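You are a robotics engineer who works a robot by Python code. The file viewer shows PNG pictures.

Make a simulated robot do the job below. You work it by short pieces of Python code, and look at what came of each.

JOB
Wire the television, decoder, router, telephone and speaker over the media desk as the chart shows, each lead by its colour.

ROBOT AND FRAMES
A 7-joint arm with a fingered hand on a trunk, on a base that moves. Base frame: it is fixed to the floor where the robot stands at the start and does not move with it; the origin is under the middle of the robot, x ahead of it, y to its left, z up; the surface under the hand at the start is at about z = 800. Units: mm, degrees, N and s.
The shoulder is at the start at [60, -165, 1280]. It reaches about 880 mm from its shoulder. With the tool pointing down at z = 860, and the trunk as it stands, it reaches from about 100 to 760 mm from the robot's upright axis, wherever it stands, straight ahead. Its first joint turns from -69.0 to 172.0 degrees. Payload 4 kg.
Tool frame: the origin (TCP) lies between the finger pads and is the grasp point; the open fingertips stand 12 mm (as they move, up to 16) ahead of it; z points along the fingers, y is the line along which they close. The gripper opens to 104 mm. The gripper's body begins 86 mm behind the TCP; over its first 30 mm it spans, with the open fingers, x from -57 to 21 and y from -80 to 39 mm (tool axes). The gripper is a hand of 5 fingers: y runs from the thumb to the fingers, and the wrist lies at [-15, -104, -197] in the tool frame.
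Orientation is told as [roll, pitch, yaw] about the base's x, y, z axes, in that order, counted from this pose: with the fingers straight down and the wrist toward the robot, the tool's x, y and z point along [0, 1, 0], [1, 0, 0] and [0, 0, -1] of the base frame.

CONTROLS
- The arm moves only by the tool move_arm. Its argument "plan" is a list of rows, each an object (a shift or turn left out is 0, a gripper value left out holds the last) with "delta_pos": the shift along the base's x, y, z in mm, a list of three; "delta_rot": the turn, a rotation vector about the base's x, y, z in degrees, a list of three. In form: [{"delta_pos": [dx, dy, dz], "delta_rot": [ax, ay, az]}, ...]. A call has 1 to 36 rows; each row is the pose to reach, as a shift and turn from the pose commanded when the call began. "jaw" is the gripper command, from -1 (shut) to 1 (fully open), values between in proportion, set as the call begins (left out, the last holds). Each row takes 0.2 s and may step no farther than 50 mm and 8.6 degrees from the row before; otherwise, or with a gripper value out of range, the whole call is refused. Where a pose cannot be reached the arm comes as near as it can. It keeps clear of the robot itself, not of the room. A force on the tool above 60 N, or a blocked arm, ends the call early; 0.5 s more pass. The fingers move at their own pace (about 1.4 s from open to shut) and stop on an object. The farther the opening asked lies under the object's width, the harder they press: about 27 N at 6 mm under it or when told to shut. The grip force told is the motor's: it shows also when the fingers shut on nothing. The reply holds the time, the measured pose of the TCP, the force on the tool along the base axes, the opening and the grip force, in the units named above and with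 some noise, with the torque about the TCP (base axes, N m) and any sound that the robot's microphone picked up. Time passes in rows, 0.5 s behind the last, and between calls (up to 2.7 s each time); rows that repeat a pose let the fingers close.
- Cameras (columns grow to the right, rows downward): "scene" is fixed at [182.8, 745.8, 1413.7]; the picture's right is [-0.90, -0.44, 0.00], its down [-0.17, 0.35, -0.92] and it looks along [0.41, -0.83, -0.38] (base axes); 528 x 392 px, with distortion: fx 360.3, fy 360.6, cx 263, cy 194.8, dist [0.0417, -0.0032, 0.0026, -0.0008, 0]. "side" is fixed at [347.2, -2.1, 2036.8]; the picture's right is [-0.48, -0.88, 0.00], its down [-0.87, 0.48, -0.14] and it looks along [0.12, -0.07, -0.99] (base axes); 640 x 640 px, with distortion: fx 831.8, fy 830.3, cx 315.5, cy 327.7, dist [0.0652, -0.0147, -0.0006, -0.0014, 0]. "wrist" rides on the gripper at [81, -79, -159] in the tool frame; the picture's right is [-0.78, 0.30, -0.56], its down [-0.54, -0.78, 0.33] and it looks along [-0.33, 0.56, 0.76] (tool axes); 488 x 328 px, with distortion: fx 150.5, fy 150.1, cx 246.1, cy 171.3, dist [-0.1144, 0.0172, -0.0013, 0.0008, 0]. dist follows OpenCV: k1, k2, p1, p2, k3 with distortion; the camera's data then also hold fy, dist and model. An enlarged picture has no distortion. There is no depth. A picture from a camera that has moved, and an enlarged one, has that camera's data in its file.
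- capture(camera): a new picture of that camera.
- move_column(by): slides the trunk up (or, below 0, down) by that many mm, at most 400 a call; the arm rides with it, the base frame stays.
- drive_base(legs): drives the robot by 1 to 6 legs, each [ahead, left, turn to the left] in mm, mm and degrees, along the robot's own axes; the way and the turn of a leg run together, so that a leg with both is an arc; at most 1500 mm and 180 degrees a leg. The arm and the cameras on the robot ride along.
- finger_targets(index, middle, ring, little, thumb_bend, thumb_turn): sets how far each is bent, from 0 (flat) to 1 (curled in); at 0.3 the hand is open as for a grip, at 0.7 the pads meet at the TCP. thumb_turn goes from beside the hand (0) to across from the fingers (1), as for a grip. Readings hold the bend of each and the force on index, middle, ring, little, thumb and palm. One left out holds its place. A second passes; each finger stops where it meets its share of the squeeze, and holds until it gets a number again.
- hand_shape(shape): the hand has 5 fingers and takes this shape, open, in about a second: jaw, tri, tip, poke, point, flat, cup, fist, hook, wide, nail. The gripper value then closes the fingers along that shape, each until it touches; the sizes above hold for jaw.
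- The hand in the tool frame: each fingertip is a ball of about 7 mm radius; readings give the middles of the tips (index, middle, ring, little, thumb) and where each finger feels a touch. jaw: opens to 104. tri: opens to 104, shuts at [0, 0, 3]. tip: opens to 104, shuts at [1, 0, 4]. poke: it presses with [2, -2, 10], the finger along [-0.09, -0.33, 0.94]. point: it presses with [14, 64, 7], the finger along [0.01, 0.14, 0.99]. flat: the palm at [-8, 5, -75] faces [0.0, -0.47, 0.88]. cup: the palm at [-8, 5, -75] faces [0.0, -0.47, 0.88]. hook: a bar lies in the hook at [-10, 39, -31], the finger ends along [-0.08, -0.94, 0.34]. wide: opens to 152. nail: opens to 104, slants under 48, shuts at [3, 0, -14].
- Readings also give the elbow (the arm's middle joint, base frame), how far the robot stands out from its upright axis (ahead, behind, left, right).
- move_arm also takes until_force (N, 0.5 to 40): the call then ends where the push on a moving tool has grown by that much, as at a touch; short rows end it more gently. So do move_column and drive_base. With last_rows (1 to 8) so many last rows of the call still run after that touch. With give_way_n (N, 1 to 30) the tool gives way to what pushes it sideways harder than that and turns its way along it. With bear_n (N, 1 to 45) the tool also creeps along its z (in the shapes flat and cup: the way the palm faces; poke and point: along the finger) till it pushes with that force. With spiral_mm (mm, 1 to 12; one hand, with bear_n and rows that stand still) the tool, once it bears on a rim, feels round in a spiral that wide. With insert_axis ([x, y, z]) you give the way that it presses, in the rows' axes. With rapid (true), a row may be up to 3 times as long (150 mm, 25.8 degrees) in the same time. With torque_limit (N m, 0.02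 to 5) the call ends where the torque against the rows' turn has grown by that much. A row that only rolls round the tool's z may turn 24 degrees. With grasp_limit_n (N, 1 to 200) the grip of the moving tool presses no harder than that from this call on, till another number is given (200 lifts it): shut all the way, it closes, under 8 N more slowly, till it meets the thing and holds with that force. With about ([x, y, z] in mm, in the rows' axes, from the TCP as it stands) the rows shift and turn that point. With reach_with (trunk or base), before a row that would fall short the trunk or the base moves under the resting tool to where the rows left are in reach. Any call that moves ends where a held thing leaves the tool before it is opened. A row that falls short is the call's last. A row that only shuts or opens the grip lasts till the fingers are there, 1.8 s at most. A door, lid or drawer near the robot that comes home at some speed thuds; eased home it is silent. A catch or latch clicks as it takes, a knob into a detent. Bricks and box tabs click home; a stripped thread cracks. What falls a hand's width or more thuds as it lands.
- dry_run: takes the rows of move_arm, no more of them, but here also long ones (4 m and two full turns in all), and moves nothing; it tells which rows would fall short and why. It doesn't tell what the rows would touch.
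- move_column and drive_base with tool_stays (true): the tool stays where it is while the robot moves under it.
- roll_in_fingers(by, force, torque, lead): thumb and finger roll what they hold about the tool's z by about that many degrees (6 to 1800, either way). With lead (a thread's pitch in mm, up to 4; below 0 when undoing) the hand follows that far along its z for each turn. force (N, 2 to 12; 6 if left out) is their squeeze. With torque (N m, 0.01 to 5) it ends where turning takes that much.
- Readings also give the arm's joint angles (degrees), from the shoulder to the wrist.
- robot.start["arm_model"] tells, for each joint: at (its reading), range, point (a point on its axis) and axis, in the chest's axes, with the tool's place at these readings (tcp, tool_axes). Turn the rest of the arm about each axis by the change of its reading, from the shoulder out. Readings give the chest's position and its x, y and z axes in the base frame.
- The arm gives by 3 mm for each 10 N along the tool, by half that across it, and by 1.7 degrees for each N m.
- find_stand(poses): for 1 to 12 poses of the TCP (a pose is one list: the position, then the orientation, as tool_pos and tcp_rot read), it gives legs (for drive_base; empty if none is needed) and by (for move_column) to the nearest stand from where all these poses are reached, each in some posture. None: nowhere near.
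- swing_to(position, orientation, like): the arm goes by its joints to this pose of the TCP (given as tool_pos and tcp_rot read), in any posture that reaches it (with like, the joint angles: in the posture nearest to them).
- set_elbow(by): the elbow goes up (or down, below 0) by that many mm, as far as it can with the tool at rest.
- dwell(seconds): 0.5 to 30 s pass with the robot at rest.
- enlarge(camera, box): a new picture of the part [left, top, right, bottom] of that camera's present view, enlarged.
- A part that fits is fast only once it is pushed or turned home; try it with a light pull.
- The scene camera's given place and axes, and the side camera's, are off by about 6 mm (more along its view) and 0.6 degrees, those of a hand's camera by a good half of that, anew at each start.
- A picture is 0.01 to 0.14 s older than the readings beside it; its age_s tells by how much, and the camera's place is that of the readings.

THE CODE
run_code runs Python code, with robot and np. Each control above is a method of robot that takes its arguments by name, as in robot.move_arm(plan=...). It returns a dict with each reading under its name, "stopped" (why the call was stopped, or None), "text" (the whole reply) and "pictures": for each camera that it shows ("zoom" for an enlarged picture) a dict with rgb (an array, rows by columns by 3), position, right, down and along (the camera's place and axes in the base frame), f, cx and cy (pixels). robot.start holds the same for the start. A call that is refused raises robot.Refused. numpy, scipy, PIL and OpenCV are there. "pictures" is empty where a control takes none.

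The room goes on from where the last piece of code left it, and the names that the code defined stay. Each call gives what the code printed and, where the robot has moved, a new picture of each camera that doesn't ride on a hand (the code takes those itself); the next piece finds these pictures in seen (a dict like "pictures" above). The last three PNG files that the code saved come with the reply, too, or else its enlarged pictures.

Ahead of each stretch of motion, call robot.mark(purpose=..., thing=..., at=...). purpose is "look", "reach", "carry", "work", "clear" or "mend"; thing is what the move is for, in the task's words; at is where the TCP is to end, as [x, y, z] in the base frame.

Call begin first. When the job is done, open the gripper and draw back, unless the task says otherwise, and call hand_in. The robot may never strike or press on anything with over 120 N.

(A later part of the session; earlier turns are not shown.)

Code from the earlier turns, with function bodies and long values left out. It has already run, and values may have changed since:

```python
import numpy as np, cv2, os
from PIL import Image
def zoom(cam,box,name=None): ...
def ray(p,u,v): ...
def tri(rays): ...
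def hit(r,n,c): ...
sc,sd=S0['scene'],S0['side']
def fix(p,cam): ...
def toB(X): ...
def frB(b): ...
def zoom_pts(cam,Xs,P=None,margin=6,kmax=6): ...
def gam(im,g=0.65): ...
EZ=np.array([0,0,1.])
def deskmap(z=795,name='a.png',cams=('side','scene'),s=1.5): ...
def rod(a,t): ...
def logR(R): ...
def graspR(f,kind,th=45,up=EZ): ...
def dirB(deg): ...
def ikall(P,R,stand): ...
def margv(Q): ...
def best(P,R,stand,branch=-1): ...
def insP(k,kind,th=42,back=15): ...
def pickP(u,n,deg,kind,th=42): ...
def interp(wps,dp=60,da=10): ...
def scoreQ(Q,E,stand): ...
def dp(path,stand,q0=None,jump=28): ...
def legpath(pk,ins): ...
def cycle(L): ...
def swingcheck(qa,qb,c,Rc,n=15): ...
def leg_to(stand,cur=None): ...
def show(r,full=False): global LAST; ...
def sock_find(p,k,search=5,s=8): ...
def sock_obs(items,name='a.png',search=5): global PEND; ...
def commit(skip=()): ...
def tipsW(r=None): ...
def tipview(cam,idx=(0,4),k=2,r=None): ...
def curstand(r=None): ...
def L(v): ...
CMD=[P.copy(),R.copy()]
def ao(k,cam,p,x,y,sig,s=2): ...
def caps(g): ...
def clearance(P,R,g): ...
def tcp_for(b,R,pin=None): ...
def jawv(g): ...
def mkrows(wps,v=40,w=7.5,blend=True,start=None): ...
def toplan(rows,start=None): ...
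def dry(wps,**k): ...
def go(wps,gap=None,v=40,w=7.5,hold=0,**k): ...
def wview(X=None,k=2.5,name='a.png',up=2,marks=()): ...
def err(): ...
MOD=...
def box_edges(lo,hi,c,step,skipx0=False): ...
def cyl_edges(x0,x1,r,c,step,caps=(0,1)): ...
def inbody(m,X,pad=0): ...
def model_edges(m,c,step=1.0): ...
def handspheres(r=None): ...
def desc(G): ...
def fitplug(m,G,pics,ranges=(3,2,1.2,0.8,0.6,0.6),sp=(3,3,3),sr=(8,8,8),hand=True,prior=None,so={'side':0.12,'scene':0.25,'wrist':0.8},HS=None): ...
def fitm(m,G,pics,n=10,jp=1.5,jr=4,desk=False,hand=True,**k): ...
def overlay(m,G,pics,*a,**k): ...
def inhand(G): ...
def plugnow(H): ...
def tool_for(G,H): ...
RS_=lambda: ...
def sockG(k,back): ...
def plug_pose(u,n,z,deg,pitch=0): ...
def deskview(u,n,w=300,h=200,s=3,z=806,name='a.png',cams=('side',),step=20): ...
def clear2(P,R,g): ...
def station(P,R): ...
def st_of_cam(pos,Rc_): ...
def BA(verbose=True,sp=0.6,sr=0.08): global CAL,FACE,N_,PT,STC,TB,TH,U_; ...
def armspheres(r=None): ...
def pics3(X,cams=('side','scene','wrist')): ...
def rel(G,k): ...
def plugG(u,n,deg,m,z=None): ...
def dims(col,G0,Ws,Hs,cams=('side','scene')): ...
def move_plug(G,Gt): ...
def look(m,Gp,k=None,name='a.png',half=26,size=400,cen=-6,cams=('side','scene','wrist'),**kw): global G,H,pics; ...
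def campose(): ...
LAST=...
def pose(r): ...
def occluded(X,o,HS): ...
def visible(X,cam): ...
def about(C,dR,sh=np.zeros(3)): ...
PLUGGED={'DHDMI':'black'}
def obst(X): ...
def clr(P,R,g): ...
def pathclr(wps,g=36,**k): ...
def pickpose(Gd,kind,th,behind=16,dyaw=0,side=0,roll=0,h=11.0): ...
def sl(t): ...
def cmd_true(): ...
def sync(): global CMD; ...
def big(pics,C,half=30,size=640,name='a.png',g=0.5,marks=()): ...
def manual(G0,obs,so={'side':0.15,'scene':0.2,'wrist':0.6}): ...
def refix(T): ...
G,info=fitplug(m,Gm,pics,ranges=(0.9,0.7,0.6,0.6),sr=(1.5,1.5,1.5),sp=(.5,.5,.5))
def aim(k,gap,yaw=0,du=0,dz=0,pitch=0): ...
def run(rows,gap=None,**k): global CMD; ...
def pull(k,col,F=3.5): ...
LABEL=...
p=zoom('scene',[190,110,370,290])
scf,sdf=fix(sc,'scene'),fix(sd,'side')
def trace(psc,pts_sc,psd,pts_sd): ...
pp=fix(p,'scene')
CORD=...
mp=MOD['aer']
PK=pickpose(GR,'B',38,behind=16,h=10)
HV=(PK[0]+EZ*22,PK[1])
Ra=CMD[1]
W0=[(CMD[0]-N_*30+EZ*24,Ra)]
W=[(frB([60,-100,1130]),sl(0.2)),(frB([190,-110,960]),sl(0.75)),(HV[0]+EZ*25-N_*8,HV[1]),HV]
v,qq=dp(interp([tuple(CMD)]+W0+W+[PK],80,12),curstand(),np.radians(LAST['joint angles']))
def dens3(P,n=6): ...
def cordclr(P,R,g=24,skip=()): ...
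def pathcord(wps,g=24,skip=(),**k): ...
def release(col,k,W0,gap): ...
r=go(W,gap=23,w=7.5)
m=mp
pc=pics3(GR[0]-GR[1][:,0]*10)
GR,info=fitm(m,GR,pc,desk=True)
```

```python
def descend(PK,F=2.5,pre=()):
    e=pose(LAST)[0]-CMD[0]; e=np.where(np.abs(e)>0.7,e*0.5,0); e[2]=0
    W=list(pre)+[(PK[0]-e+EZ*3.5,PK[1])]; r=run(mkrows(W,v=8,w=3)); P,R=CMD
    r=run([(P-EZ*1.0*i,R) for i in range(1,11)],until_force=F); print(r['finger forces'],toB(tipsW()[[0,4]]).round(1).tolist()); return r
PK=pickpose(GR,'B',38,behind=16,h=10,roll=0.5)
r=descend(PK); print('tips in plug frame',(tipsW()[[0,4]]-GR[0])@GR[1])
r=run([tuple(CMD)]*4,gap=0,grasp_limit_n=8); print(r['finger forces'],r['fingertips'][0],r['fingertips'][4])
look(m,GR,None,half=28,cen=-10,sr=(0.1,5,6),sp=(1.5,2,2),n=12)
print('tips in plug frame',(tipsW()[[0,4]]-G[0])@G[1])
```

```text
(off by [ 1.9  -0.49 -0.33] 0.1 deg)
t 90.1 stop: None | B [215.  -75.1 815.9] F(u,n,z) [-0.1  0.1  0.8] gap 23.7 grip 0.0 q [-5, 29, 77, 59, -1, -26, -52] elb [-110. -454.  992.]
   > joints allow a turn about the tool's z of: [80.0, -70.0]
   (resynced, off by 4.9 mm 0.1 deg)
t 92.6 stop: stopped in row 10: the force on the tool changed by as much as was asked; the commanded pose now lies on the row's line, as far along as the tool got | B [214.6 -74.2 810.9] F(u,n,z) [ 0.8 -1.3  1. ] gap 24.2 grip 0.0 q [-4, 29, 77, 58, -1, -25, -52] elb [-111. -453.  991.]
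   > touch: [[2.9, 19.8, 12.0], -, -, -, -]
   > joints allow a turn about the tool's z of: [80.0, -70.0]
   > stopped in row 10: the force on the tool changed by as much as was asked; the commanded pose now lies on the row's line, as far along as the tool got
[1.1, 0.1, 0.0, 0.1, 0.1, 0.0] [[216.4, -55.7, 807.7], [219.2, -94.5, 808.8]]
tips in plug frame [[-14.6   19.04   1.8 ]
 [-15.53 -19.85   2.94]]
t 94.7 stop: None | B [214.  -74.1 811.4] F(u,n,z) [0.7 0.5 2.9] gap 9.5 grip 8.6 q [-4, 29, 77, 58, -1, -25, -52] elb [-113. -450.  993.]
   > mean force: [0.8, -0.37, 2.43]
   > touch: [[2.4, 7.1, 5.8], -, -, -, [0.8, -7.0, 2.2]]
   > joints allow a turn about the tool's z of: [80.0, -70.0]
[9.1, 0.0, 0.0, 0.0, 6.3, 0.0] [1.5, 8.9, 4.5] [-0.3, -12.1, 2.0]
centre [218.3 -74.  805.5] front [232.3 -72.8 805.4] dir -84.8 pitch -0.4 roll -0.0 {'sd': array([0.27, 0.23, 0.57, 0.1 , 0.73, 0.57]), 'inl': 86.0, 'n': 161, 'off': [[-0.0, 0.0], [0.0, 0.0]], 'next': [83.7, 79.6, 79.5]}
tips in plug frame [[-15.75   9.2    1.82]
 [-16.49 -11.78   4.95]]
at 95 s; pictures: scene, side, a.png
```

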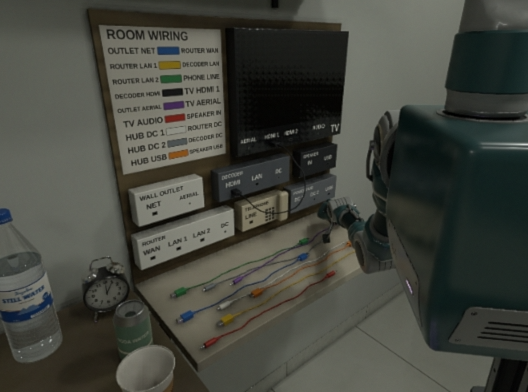

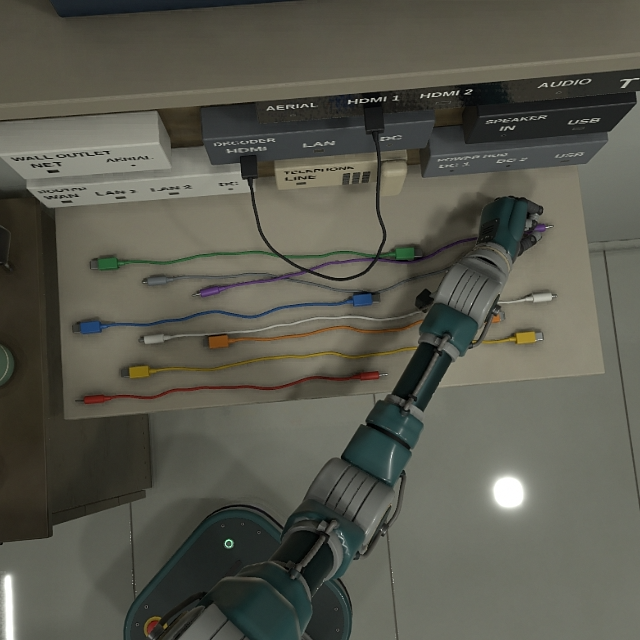

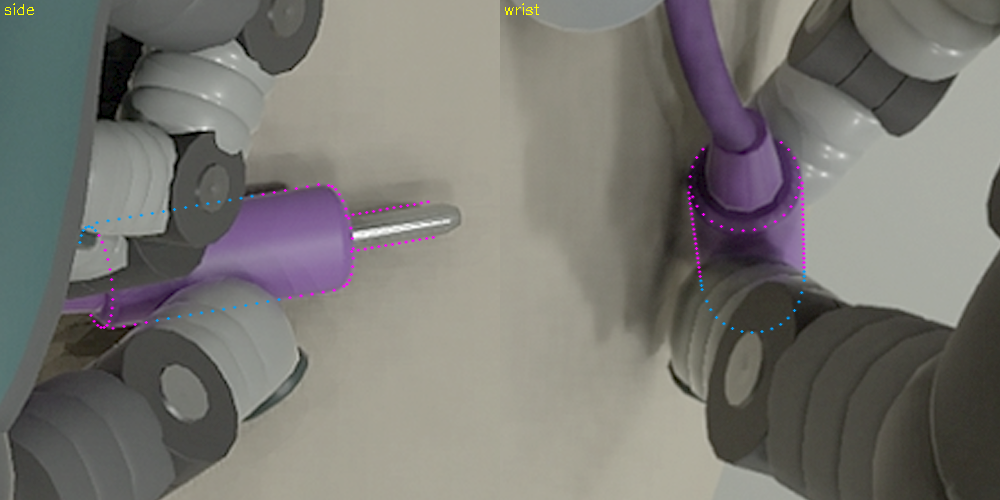

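```python
MOD['aer'].update(w=3.5,h=3.5)
H=inhand((G[0]+EZ*0.4,plugG(0,0,-84.8,m)[1]))
W1=[(CMD[0]+EZ*25-N_*4,CMD[1]),tool_for(plug_pose(150,-165,925,-72),H),tool_for(plug_pose(45,-195,1030,-45),H)]
W2=[tool_for(plug_pose(-65,-172,1112,-18),H),tool_for(plug_pose(-125,-95,1138,-3),H),tool_for(sockG('TAER',36),H)]
print(pathclr(W1+W2,10),pathcord(W1+W2,10)); ok=dry(W1+W2+[tool_for(sockG('TAER',-8),H)])
v,qq=dp(interp([tuple(CMD)]+W1+W2,80,12),curstand(),np.radians(LAST['joint angles'])); print(v,qq[::3].round())
robot.mark(purpose='carry',thing='purple lead to TV AERIAL',at=L(tool_for(sockG('TAER',0),H)[0]))
if ok:
    r=run([tuple(CMD)]+mkrows(W1,v=30,w=7),gap=0,grasp_limit_n=22); print(r['finger forces'],r['fingertips'][0],r['fingertips'][4])
    look(m,plugnow(H),None,sr=(0.1,8,6),sp=(2,2,2),n=14,half=30)
    print('tips in plug frame',(tipsW()[[0,4]]-G[0])@G[1])
```

```text
[37.2, 57.6, 81.7, 105.9, 128.4, 143.1, 151.3, 157.5, 153.5, 145.8, 141.7, 134.1, 123.8, 105.1, 83.9, 67.3, 52.4, 41.1] {'black': [101, 98, 101, 105, 99, 83, 66, 61, 54, 46, 39, 42, 53, 55, 62, 62, 57, 55]}
19 rows: every row is in reach
13.97053223313397 [[  -2.   29.   80.   55.    0.  -24.  -58.]
 [  32.   17.  113.  105.   13.  -68. -124.]
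 [   5.   11.  102.  126.   41.  -95. -104.]
 [ -16.   22.   92.  130.   70.  -97.  -88.]
 [ -12.   42.   72.  106.   75.  -88.  -94.]]
   (resynced, off by 119.2 mm 21.9 deg)
t 97.2 stop: stopped in row 11: the held thing left the tool; the commanded pose is now the measured one | B [ 110.9 -178.5  951.3] F(u,n,z) [0.7 0.2 0.5] gap 0.0 grip 12.5 q [-29, 10, 76, 112, 26, -50, -59] elb [ -88. -623.  989.]
   > joints allow a turn about the tool's z of: [290.0, -210.0]
   > heard: thud
   > stopped in row 11: the held thing left the tool; the commanded pose is now the measured one
[0.0, 0.0, 0.0, 0.0, 0.0, 0.0] [1.3, 5.9, 4.9] [1.1, -7.1, 2.9]
centre [ 114.9 -178.2  947.5] front [ 127.5 -172.2  946.6] dir -64.4 pitch -3.8 roll -0.0 {'sd': array([0.45, 0.5 , 1.17, 0.1 , 2.61, 1.28]), 'inl': 13.8, 'n': 146, 'off': [[-0.0, 0.0], [-0.0, -0.0], [0.0, 0.1]], 'next': [12.8, 12.4, 12.2]}
tips in plug frame [[-14.46   7.19  -0.3 ]
 [-16.49  -5.74   1.08]]
at 97 s; pictures: scene, side, a.png
```

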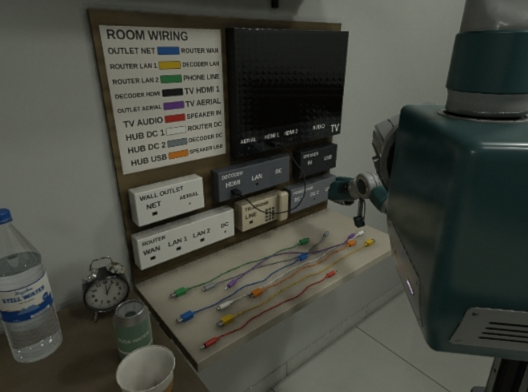

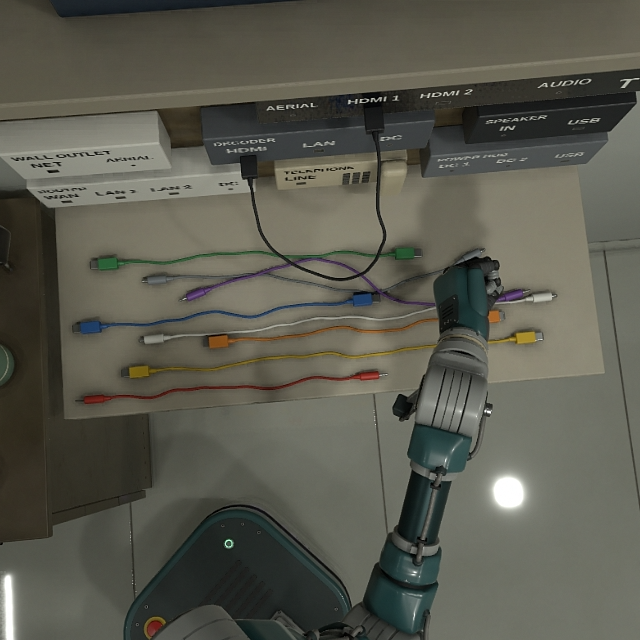

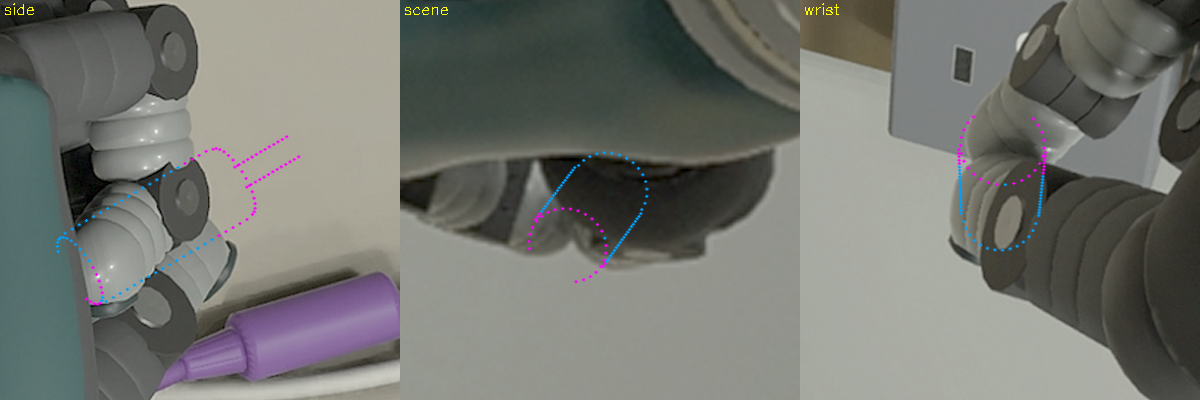

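```python
sync()
deskmap(z=805,name='b.png',cams=('side',))
deskview(185,-170,200,120,s=5,name='a.png',step=10)
wview(frB([185,-170,806]),3,name='c.png')
```

```text
at 97 s; pictures: b.png, a.png, c.png
```

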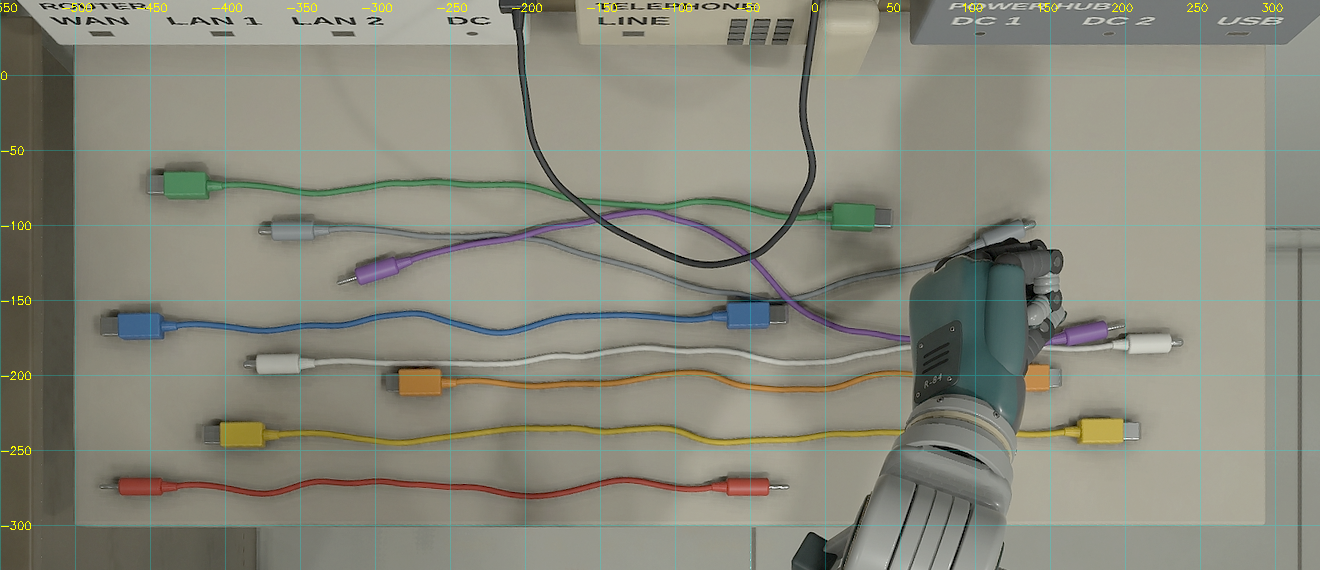

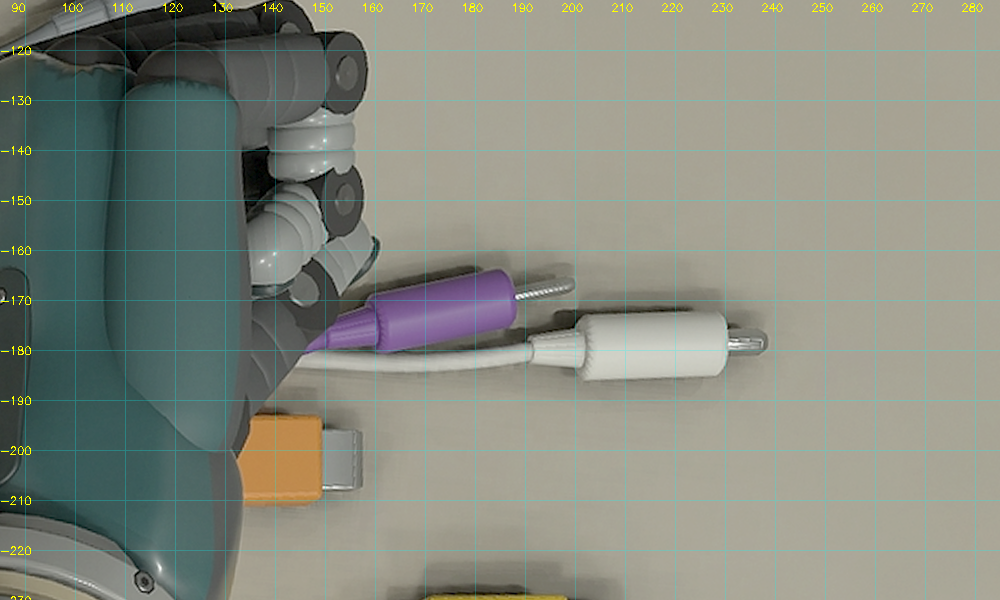

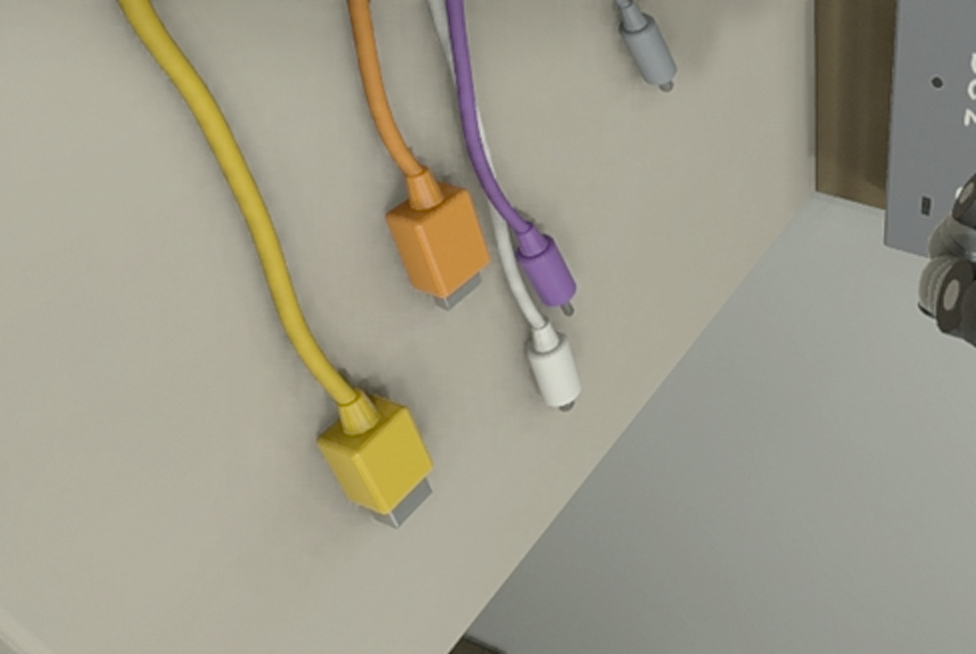

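```python
m=MOD['aer']; pc=pics3(frB([175,-172,806])); GR,info=fitm(m,plugG(175,-172,-78,m),pc,desk=True); print(desc(GR),info)
robot.mark(purpose='mend',thing='purple plug that slipped',at=L(frB([175,-170,812])))
r=robot.hand_shape(shape='nail'); show(r); print(r['fingertips'],r['bend'])
PK=pickpose(GR,'B',42,behind=16,h=10)
r=go([(PK[0]+EZ*55,PK[1])],gap=20,v=25,hold=2); print(r['fingertips'],r['bend'])
def handview(name='c.png',k=5):
    T=tipsW()[[0,4]].mean(0); return wview(T,k,name=name,marks=list(tipsW()[[0,1,4]]))
handview()
p2,im=tipview('side',k=1.5); Image.fromarray(im).save('b.png')
```

```text
centre [ 172.8 -172.1  806.1] front [ 186.5 -169.3  805.9] dir -78.7 pitch -0.7 roll -0.0 {'sd': array([0.2 , 0.13, 0.23, 0.7 , 0.37, 0.25]), 'inl': 242.6, 'n': 360, 'off': [[0.0, 0.0], [-0.1, 0.1], [0.9, -0.8]], 'next': [238.7, 238.6, 238.0]}
t 98.3 stop: None | B [ 111.2 -179.   950.7] F(u,n,z) [-0.7 -0.2  0.1] gap 95.0 grip 0.1 q [-29, 10, 76, 112, 26, -50, -59] elb [ -87. -626.  988.]
[[0.6, 53.9, 4.1], [-9.0, -4.2, -48.2], [-23.6, -6.9, -56.4], [-36.5, -7.6, -63.8], [0.4, -54.3, 3.2]] [0.33, 0.93, 0.96, 0.97, 0.33, 0.98]
t 101.0 stop: None | B [ 168.4 -172.4  868.2] F(u,n,z) [-0.5 -0.9  0.3] gap 20.2 grip 0.1 q [-21, 13, 78, 93, 18, -42, -56] elb [-105. -578.  973.]
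   > mean force: [-0.12, 0.06, 0.15]
   > joints allow a turn about the tool's z of: [360.0, -210.0]
[[2.5, 18.1, -13.6], [-10.0, -4.2, -47.1], [-25.0, -7.0, -55.4], [-37.0, -8.0, -60.8], [2.1, -18.9, -14.7]] [0.72, 0.93, 0.95, 0.96, 0.5, 1.0]
side [445.67 368.74] 47.6
side [517.8 590.9] 47.9
at 101 s; pictures: scene, side, c.png, b.png
```

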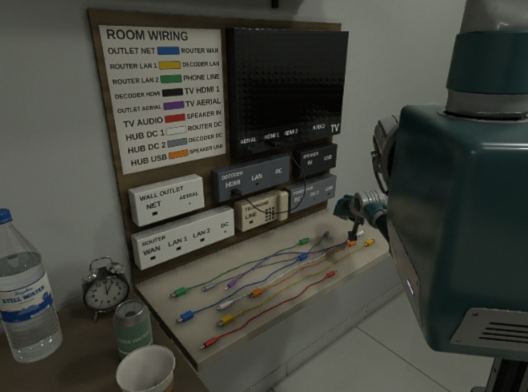

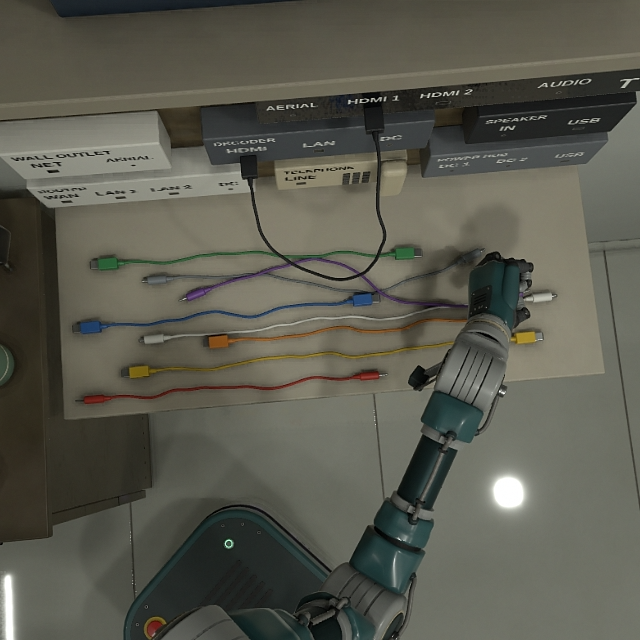

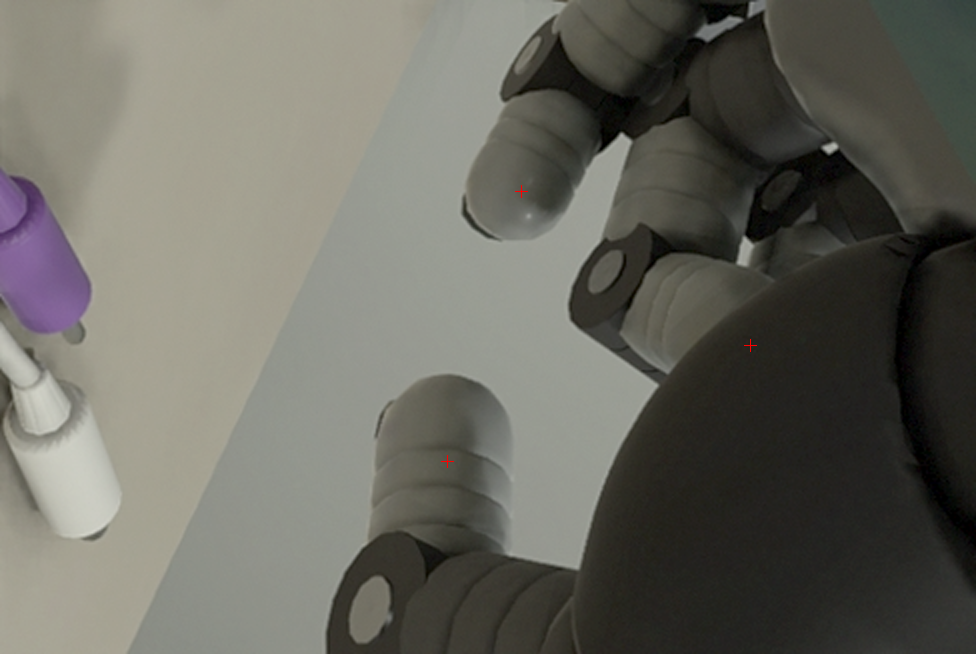

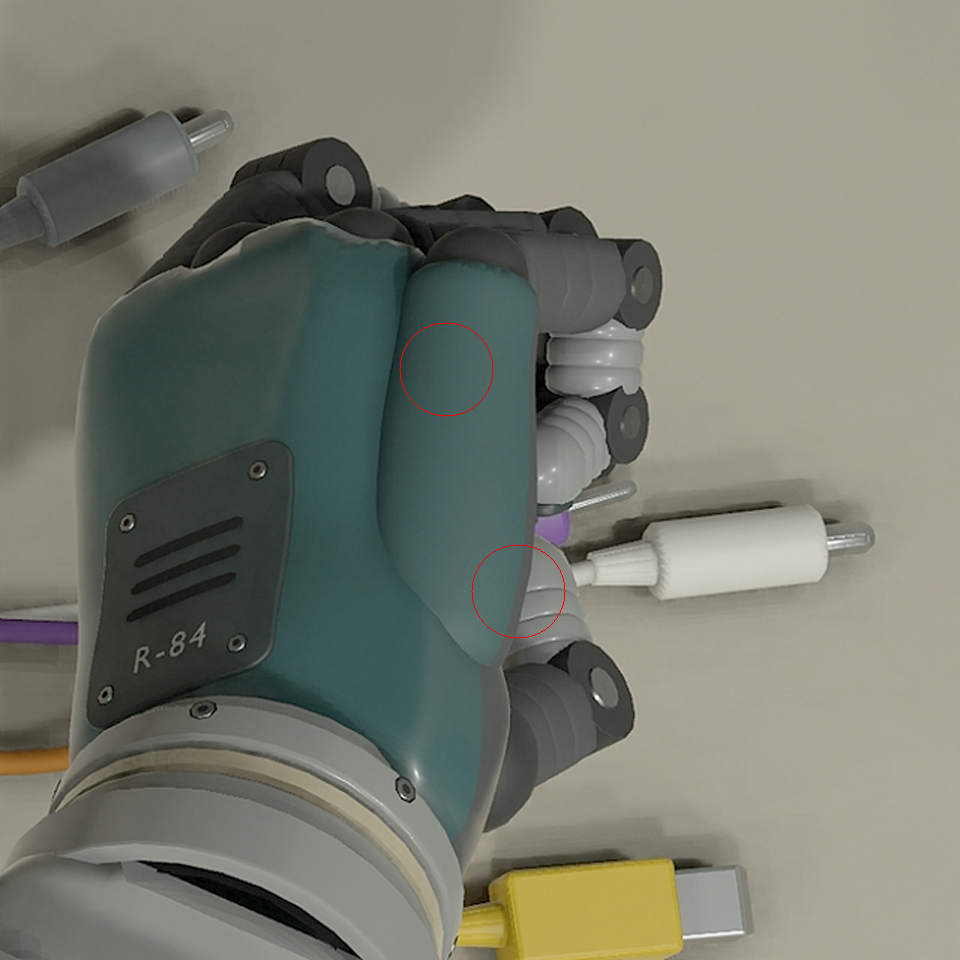

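```python
P,R=pose(LAST); p1=zoom_pts('scene',[P+R@[-30,10,-40]]); Image.fromarray(cv2.resize(gam(p1['rgb'],0.5),None,fx=2,fy=2,interpolation=cv2.INTER_CUBIC)).save('a.png')
for nm,(x,y) in {'littlePIP':(644,283),'littleDIP':(629,424),'indexPIP':(339,185),'thumbIP':(603,688)}.items():
    o,d=ray(p2,(x+.5)/1.5-.5,(y+.5)/1.5-.5); print(nm,[(R.T@(hit((o,d),R[:,0],R[:,0]@P+xx)-P)).round(1).tolist() for xx in ((-44,-50,-56) if nm[0]=='l' else (-6,-8,-10))])
```

```text
littlePIP [[-44.0, 16.5, -27.7], [-50.0, 15.0, -37.8], [-56.0, 13.5, -47.8]]
littleDIP [[-44.0, -4.8, -44.4], [-50.0, -6.0, -54.3], [-56.0, -7.3, -64.2]]
indexPIP [[-6.0, 47.3, -39.2], [-8.0, 46.7, -42.3], [-10.0, 46.1, -45.4]]
thumbIP [[-6.0, -37.7, -13.3], [-8.0, -38.0, -16.5], [-10.0, -38.3, -19.7]]
at 101 s; pictures: a.png
```

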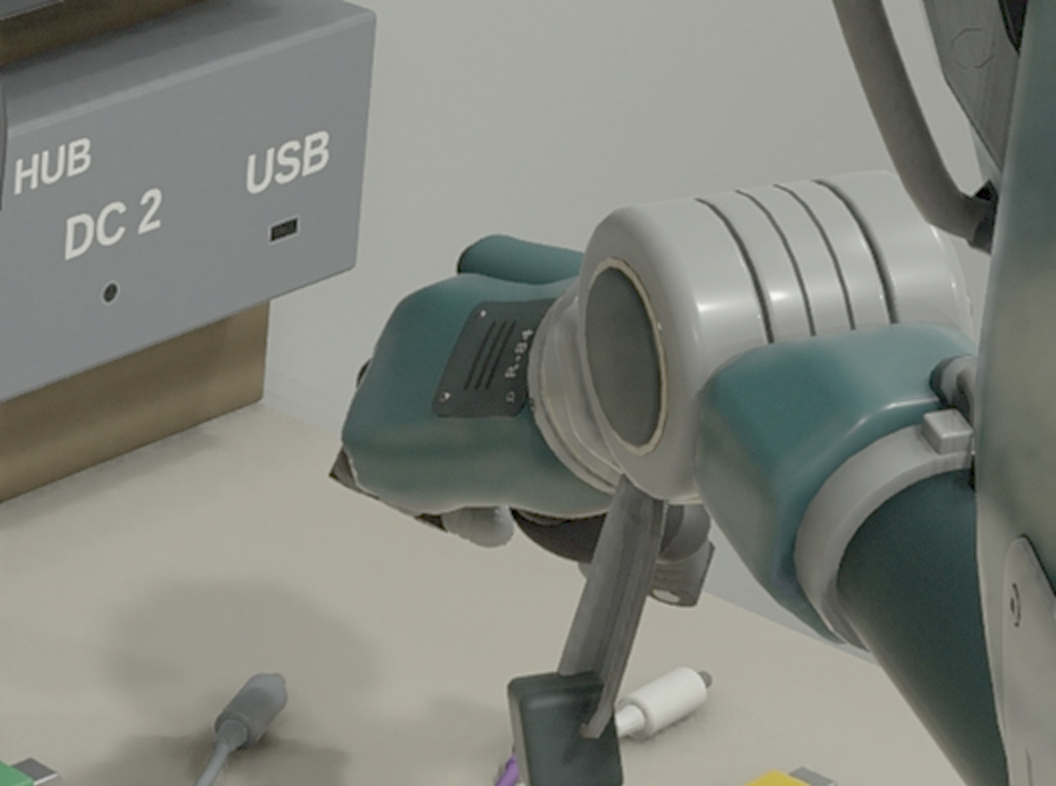

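```python
r=robot.hand_shape(shape='tip'); show(r); sync()
f=GR[1][:,0]; yl=GR[1][:,1]
PK=pickpose(GR,'B',37,behind=15,h=10); g=24
# thumb centre 12.5 mm to the right of the plug's axis: pinch centre 6.5 mm to the left
A=PK[0]+yl*6.0
r=go([(A+EZ*18,PK[1])],gap=g,v=12,hold=2); print(r['fingertips'][0],r['fingertips'][4],toB(tipsW()[[0,4]]).round(1).tolist())
e=pose(LAST)[0]-CMD[0]; dz=813.4-toB(tipsW()[4])[2]; P,R=CMD; P1=P+EZ*dz-np.r_[e[:2],0]*0.5
r=run(mkrows([(P1,R),(P1+yl*5,R),(P1+yl*13-EZ*3,R),(P1+yl*22-EZ*3,R)],v=4),until_force=4); print(toB(tipsW()[[0,4]]).round(1).tolist())
deskview(175,-160,160,110,s=5,name='a.png',step=10); handview(k=4)
```

```text
t 101.9 stop: None | B [ 168.3 -172.3  867.2] F(u,n,z) [ 0.5  1.  -0.2] gap 93.4 grip 0.1 q [-20, 13, 78, 93, 18, -42, -56] elb [-105. -578.  973.]
   (off by [-0.58  0.97  2.01] 0.5 deg)
t 103.8 stop: None | B [ 167.4 -165.9  832.7] F(u,n,z) [-0.1 -0.   0.1] gap 23.6 grip 0.0 q [-17, 11, 76, 87, 11, -33, -56] elb [-128. -571.  967.]
   > mean force: [-0.16, 0.09, -0.07]
   > joints allow a turn about the tool's z of: [350.0, -210.0]
[-0.2, 17.2, 4.1] [0.6, -19.7, 2.6] [[167.4, -148.4, 830.3], [172.8, -185.0, 830.7]]
   (off by [0.78 1.55 2.7 ] 0.5 deg)
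t 106.7 stop: None | B [ 164.7 -144.3  813.1] F(u,n,z) [-0.7 -0.5  1.2] gap 25.6 grip 0.2 q [-14, 13, 75, 81, 8, -30, -56] elb [-133. -549.  963.]
   > joints allow a turn about the tool's z of: [330.0, -190.0]
[[164.4, -126.2, 811.1], [170.2, -163.3, 811.1]]
at 107 s; pictures: scene, side, a.png, c.png
```

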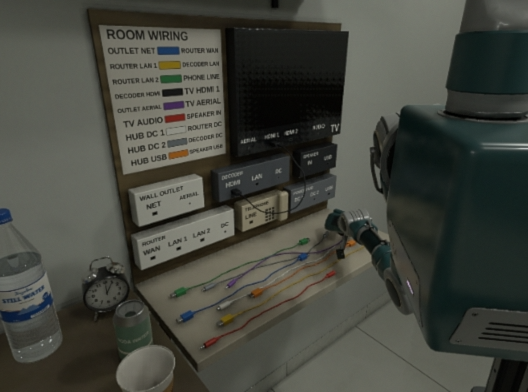

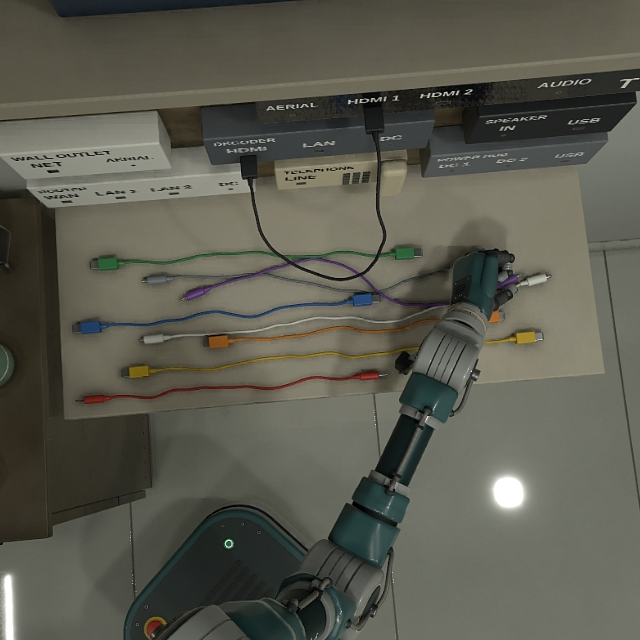

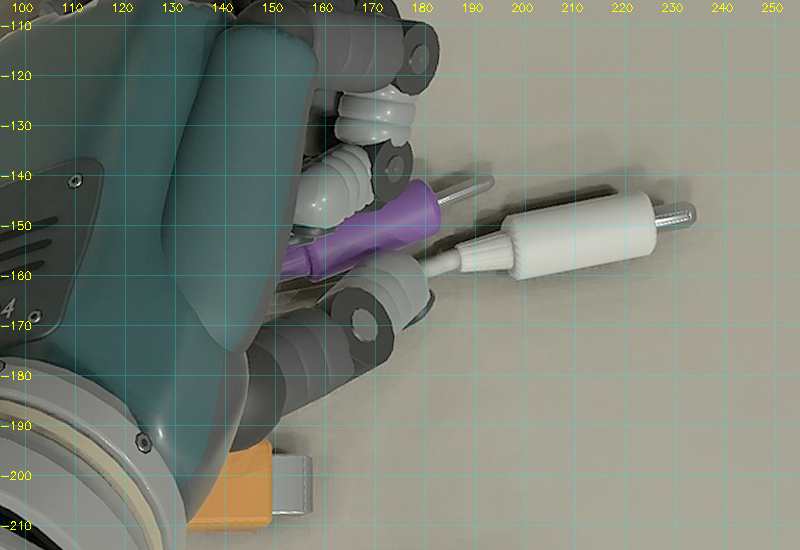

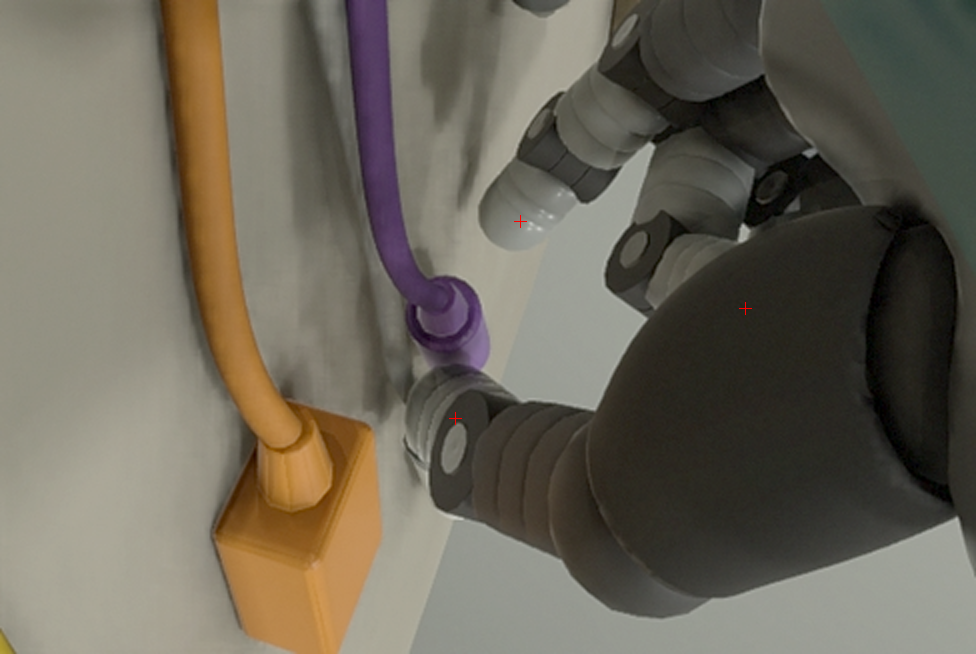

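```python
P,R=CMD
r=run(mkrows([(P-yl*10,R)],v=3.5),gap=44); print(toB(tipsW()[[0,4]]).round(1).tolist())
deskview(175,-160,160,110,s=5,name='a.png',step=10)
```

```text
(off by [-1.24 -0.15 -1.  ] 0.5 deg)
t 108.5 stop: None | B [ 164.7 -155.8  809.4] F(u,n,z) [0.2 0.6 0.3] gap 45.6 grip 1.4 q [-14, 12, 76, 82, 10, -29, -57] elb [-135. -558.  963.]
   > touch: [-, -, -, -, [3.0, -34.3, 12.2]]
   > joints allow a turn about the tool's z of: [330.0, -200.0]
[[162.0, -126.0, 806.5], [172.6, -184.8, 807.1]]
at 108 s; pictures: scene, side, a.png
```

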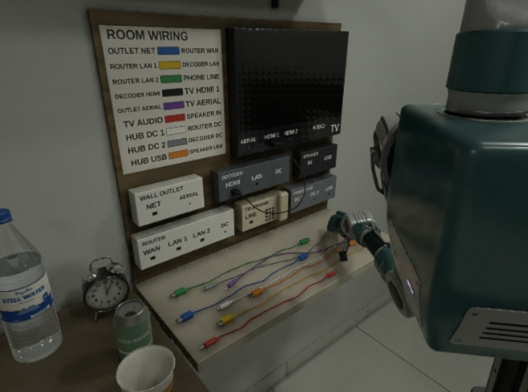

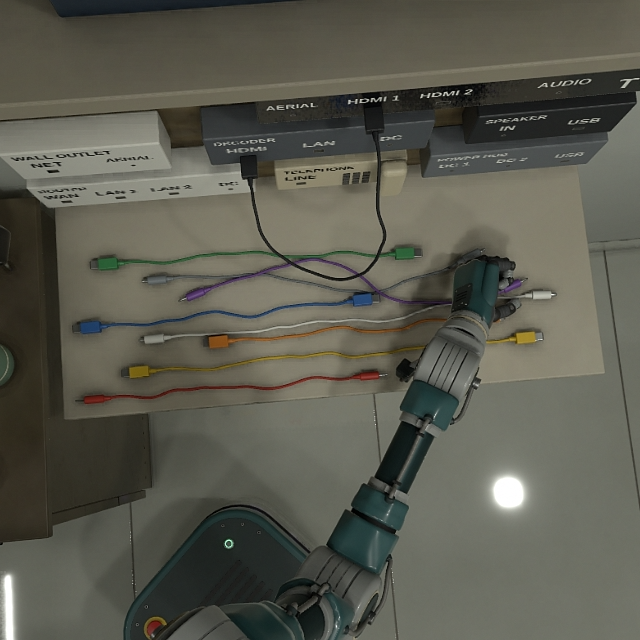

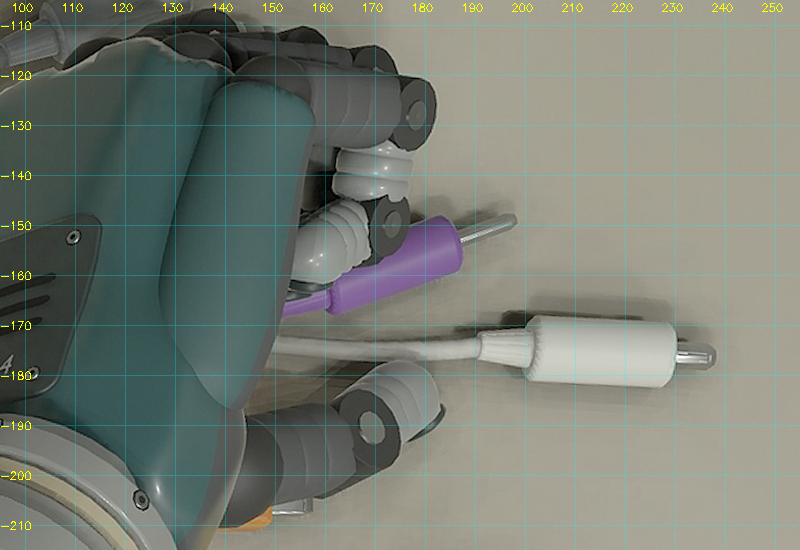

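```python
sync(); THB=np.array([0.3,-19.0,2.7])
def by_thumb(b,R): return frB(b)-R@THB,R
Rk=graspR(dirB(-66),'B',37); P,R=CMD
r=run(mkrows([(P+EZ*13,R),by_thumb([190,-163,822],Rk),by_thumb([195,-161.5,816],Rk),by_thumb([195,-161.5,809.3],Rk)],v=7,w=4),gap=24); print(toB(tipsW()[[0,4]]).round(1).tolist())
deskview(175,-160,160,110,s=4,name='b.png',step=10)
e=tipsW()[4]-frB([195,-161.5,809.3]); print(e)
if abs(e[2])<2.5:
    P,R=CMD; d=frB([175,-162.5,0])-frB([195,-161.5,0])
    r=run(mkrows([(P+d,R)],v=4),until_force=4); print(toB(tipsW()[[0,4]]).round(1).tolist())
deskview(175,-160,160,110,s=5,name='a.png',step=10); handview(k=4)
```

```text
(resynced, off by 23.8 mm 13.0 deg)
t 109.4 stop: stopped in row 3: the held thing left the tool; the commanded pose is now the measured one | B [ 164.8 -156.5  813.6] F(u,n,z) [-0.1 -0.5  0. ] gap 19.0 grip 5.5 q [-15, 12, 76, 82, 10, -30, -57] elb [-134. -562.  962.]
   > joints allow a turn about the tool's z of: [330.0, -200.0]
   > stopped in row 3: the held thing left the tool; the commanded pose is now the measured one
[[163.9, -144.7, 812.4], [168.1, -169.0, 812.3]]
[ 4.   27.64  2.99]
at 110 s; pictures: scene, side, b.png, a.png, c.png
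```

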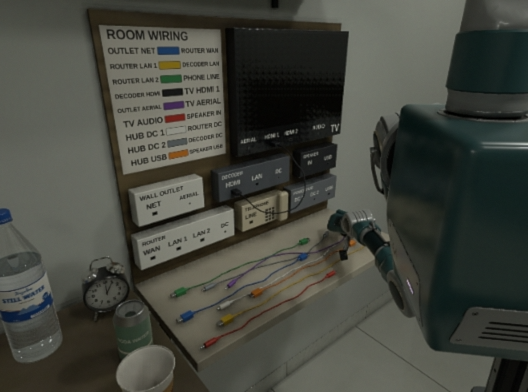

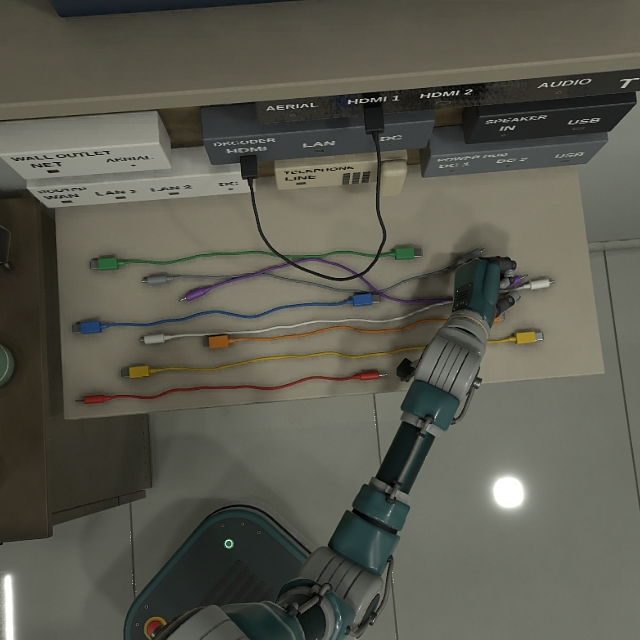

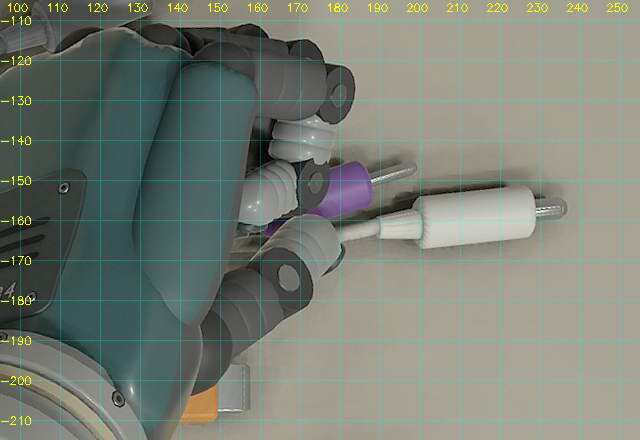

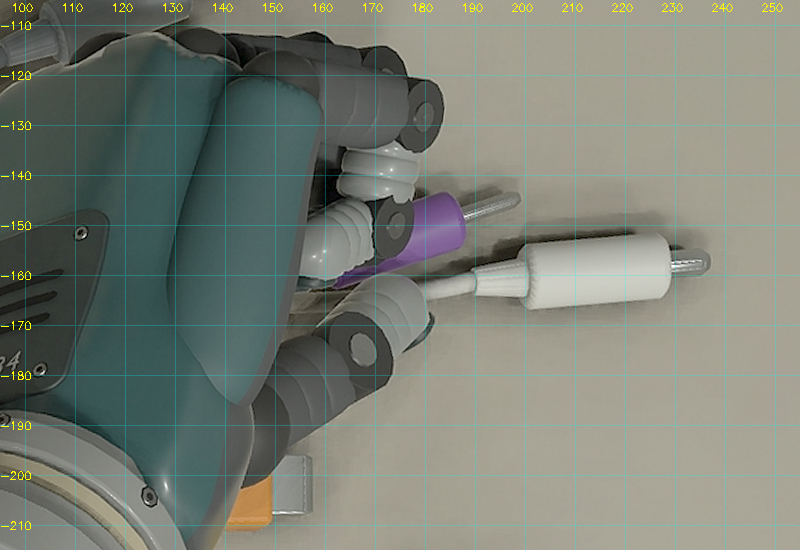

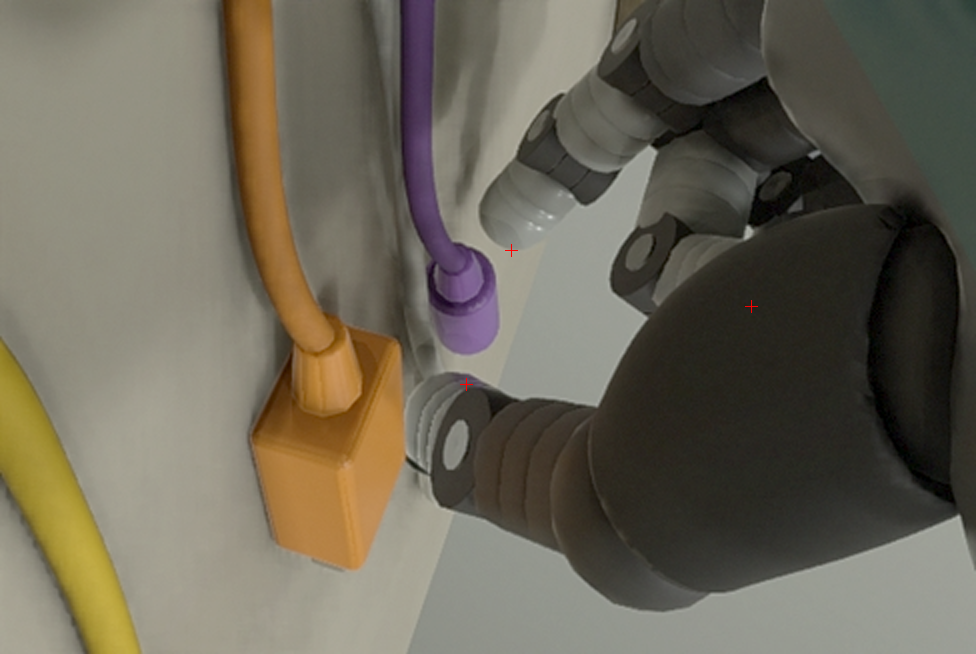

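```python
sync(); IDX=np.array([0.0,18.5,4.3])
def by_index(b,R): return frB(b)-R@IDX,R
fk_=dirB(-80); Rk=rod(fk_,np.radians(-13))@graspR(fk_,'B',39); P,R=CMD
print('thumb',toB(by_index([219,-143,809.5],Rk)[0]+Rk@THB),clr(*by_index([219,-143,809.5],Rk),24))
robot.mark(purpose='mend',thing='white plug, away from the purple plug',at=L(by_index([222,-186,809.5],Rk)[0]))
r=run(mkrows([(P+EZ*14,R),by_index([217,-142,822],Rk),by_index([219,-143,809.5],Rk),by_index([222,-186,809.5],Rk),by_index([222,-182,826],Rk)],v=9,w=5)); print(toB(tipsW()[[0,4]]).round(1).tolist())
deskview(175,-160,160,110,s=5,name='a.png',step=10); wview(frB([178,-160,806]),4,name='c.png')
```

```text
thumb [ 223.9  -179.06  818.69] (114.8, 9, 4.4)
   (off by [1.21 1.02 0.3 ] 0.4 deg)
t 114.1 stop: None | B [ 222.9 -198.7  833.1] F(u,n,z) [0.2 0.1 0.4] gap 23.0 grip 0.0 q [-22, 17, 78, 82, 13, -44, -60] elb [ -86. -564.  985.]
   > joints allow a turn about the tool's z of: [350.0, -170.0]
[[222.5, -180.7, 826.5], [229.6, -218.1, 836.1]]
at 114 s; pictures: scene, side, a.png, c.png
```

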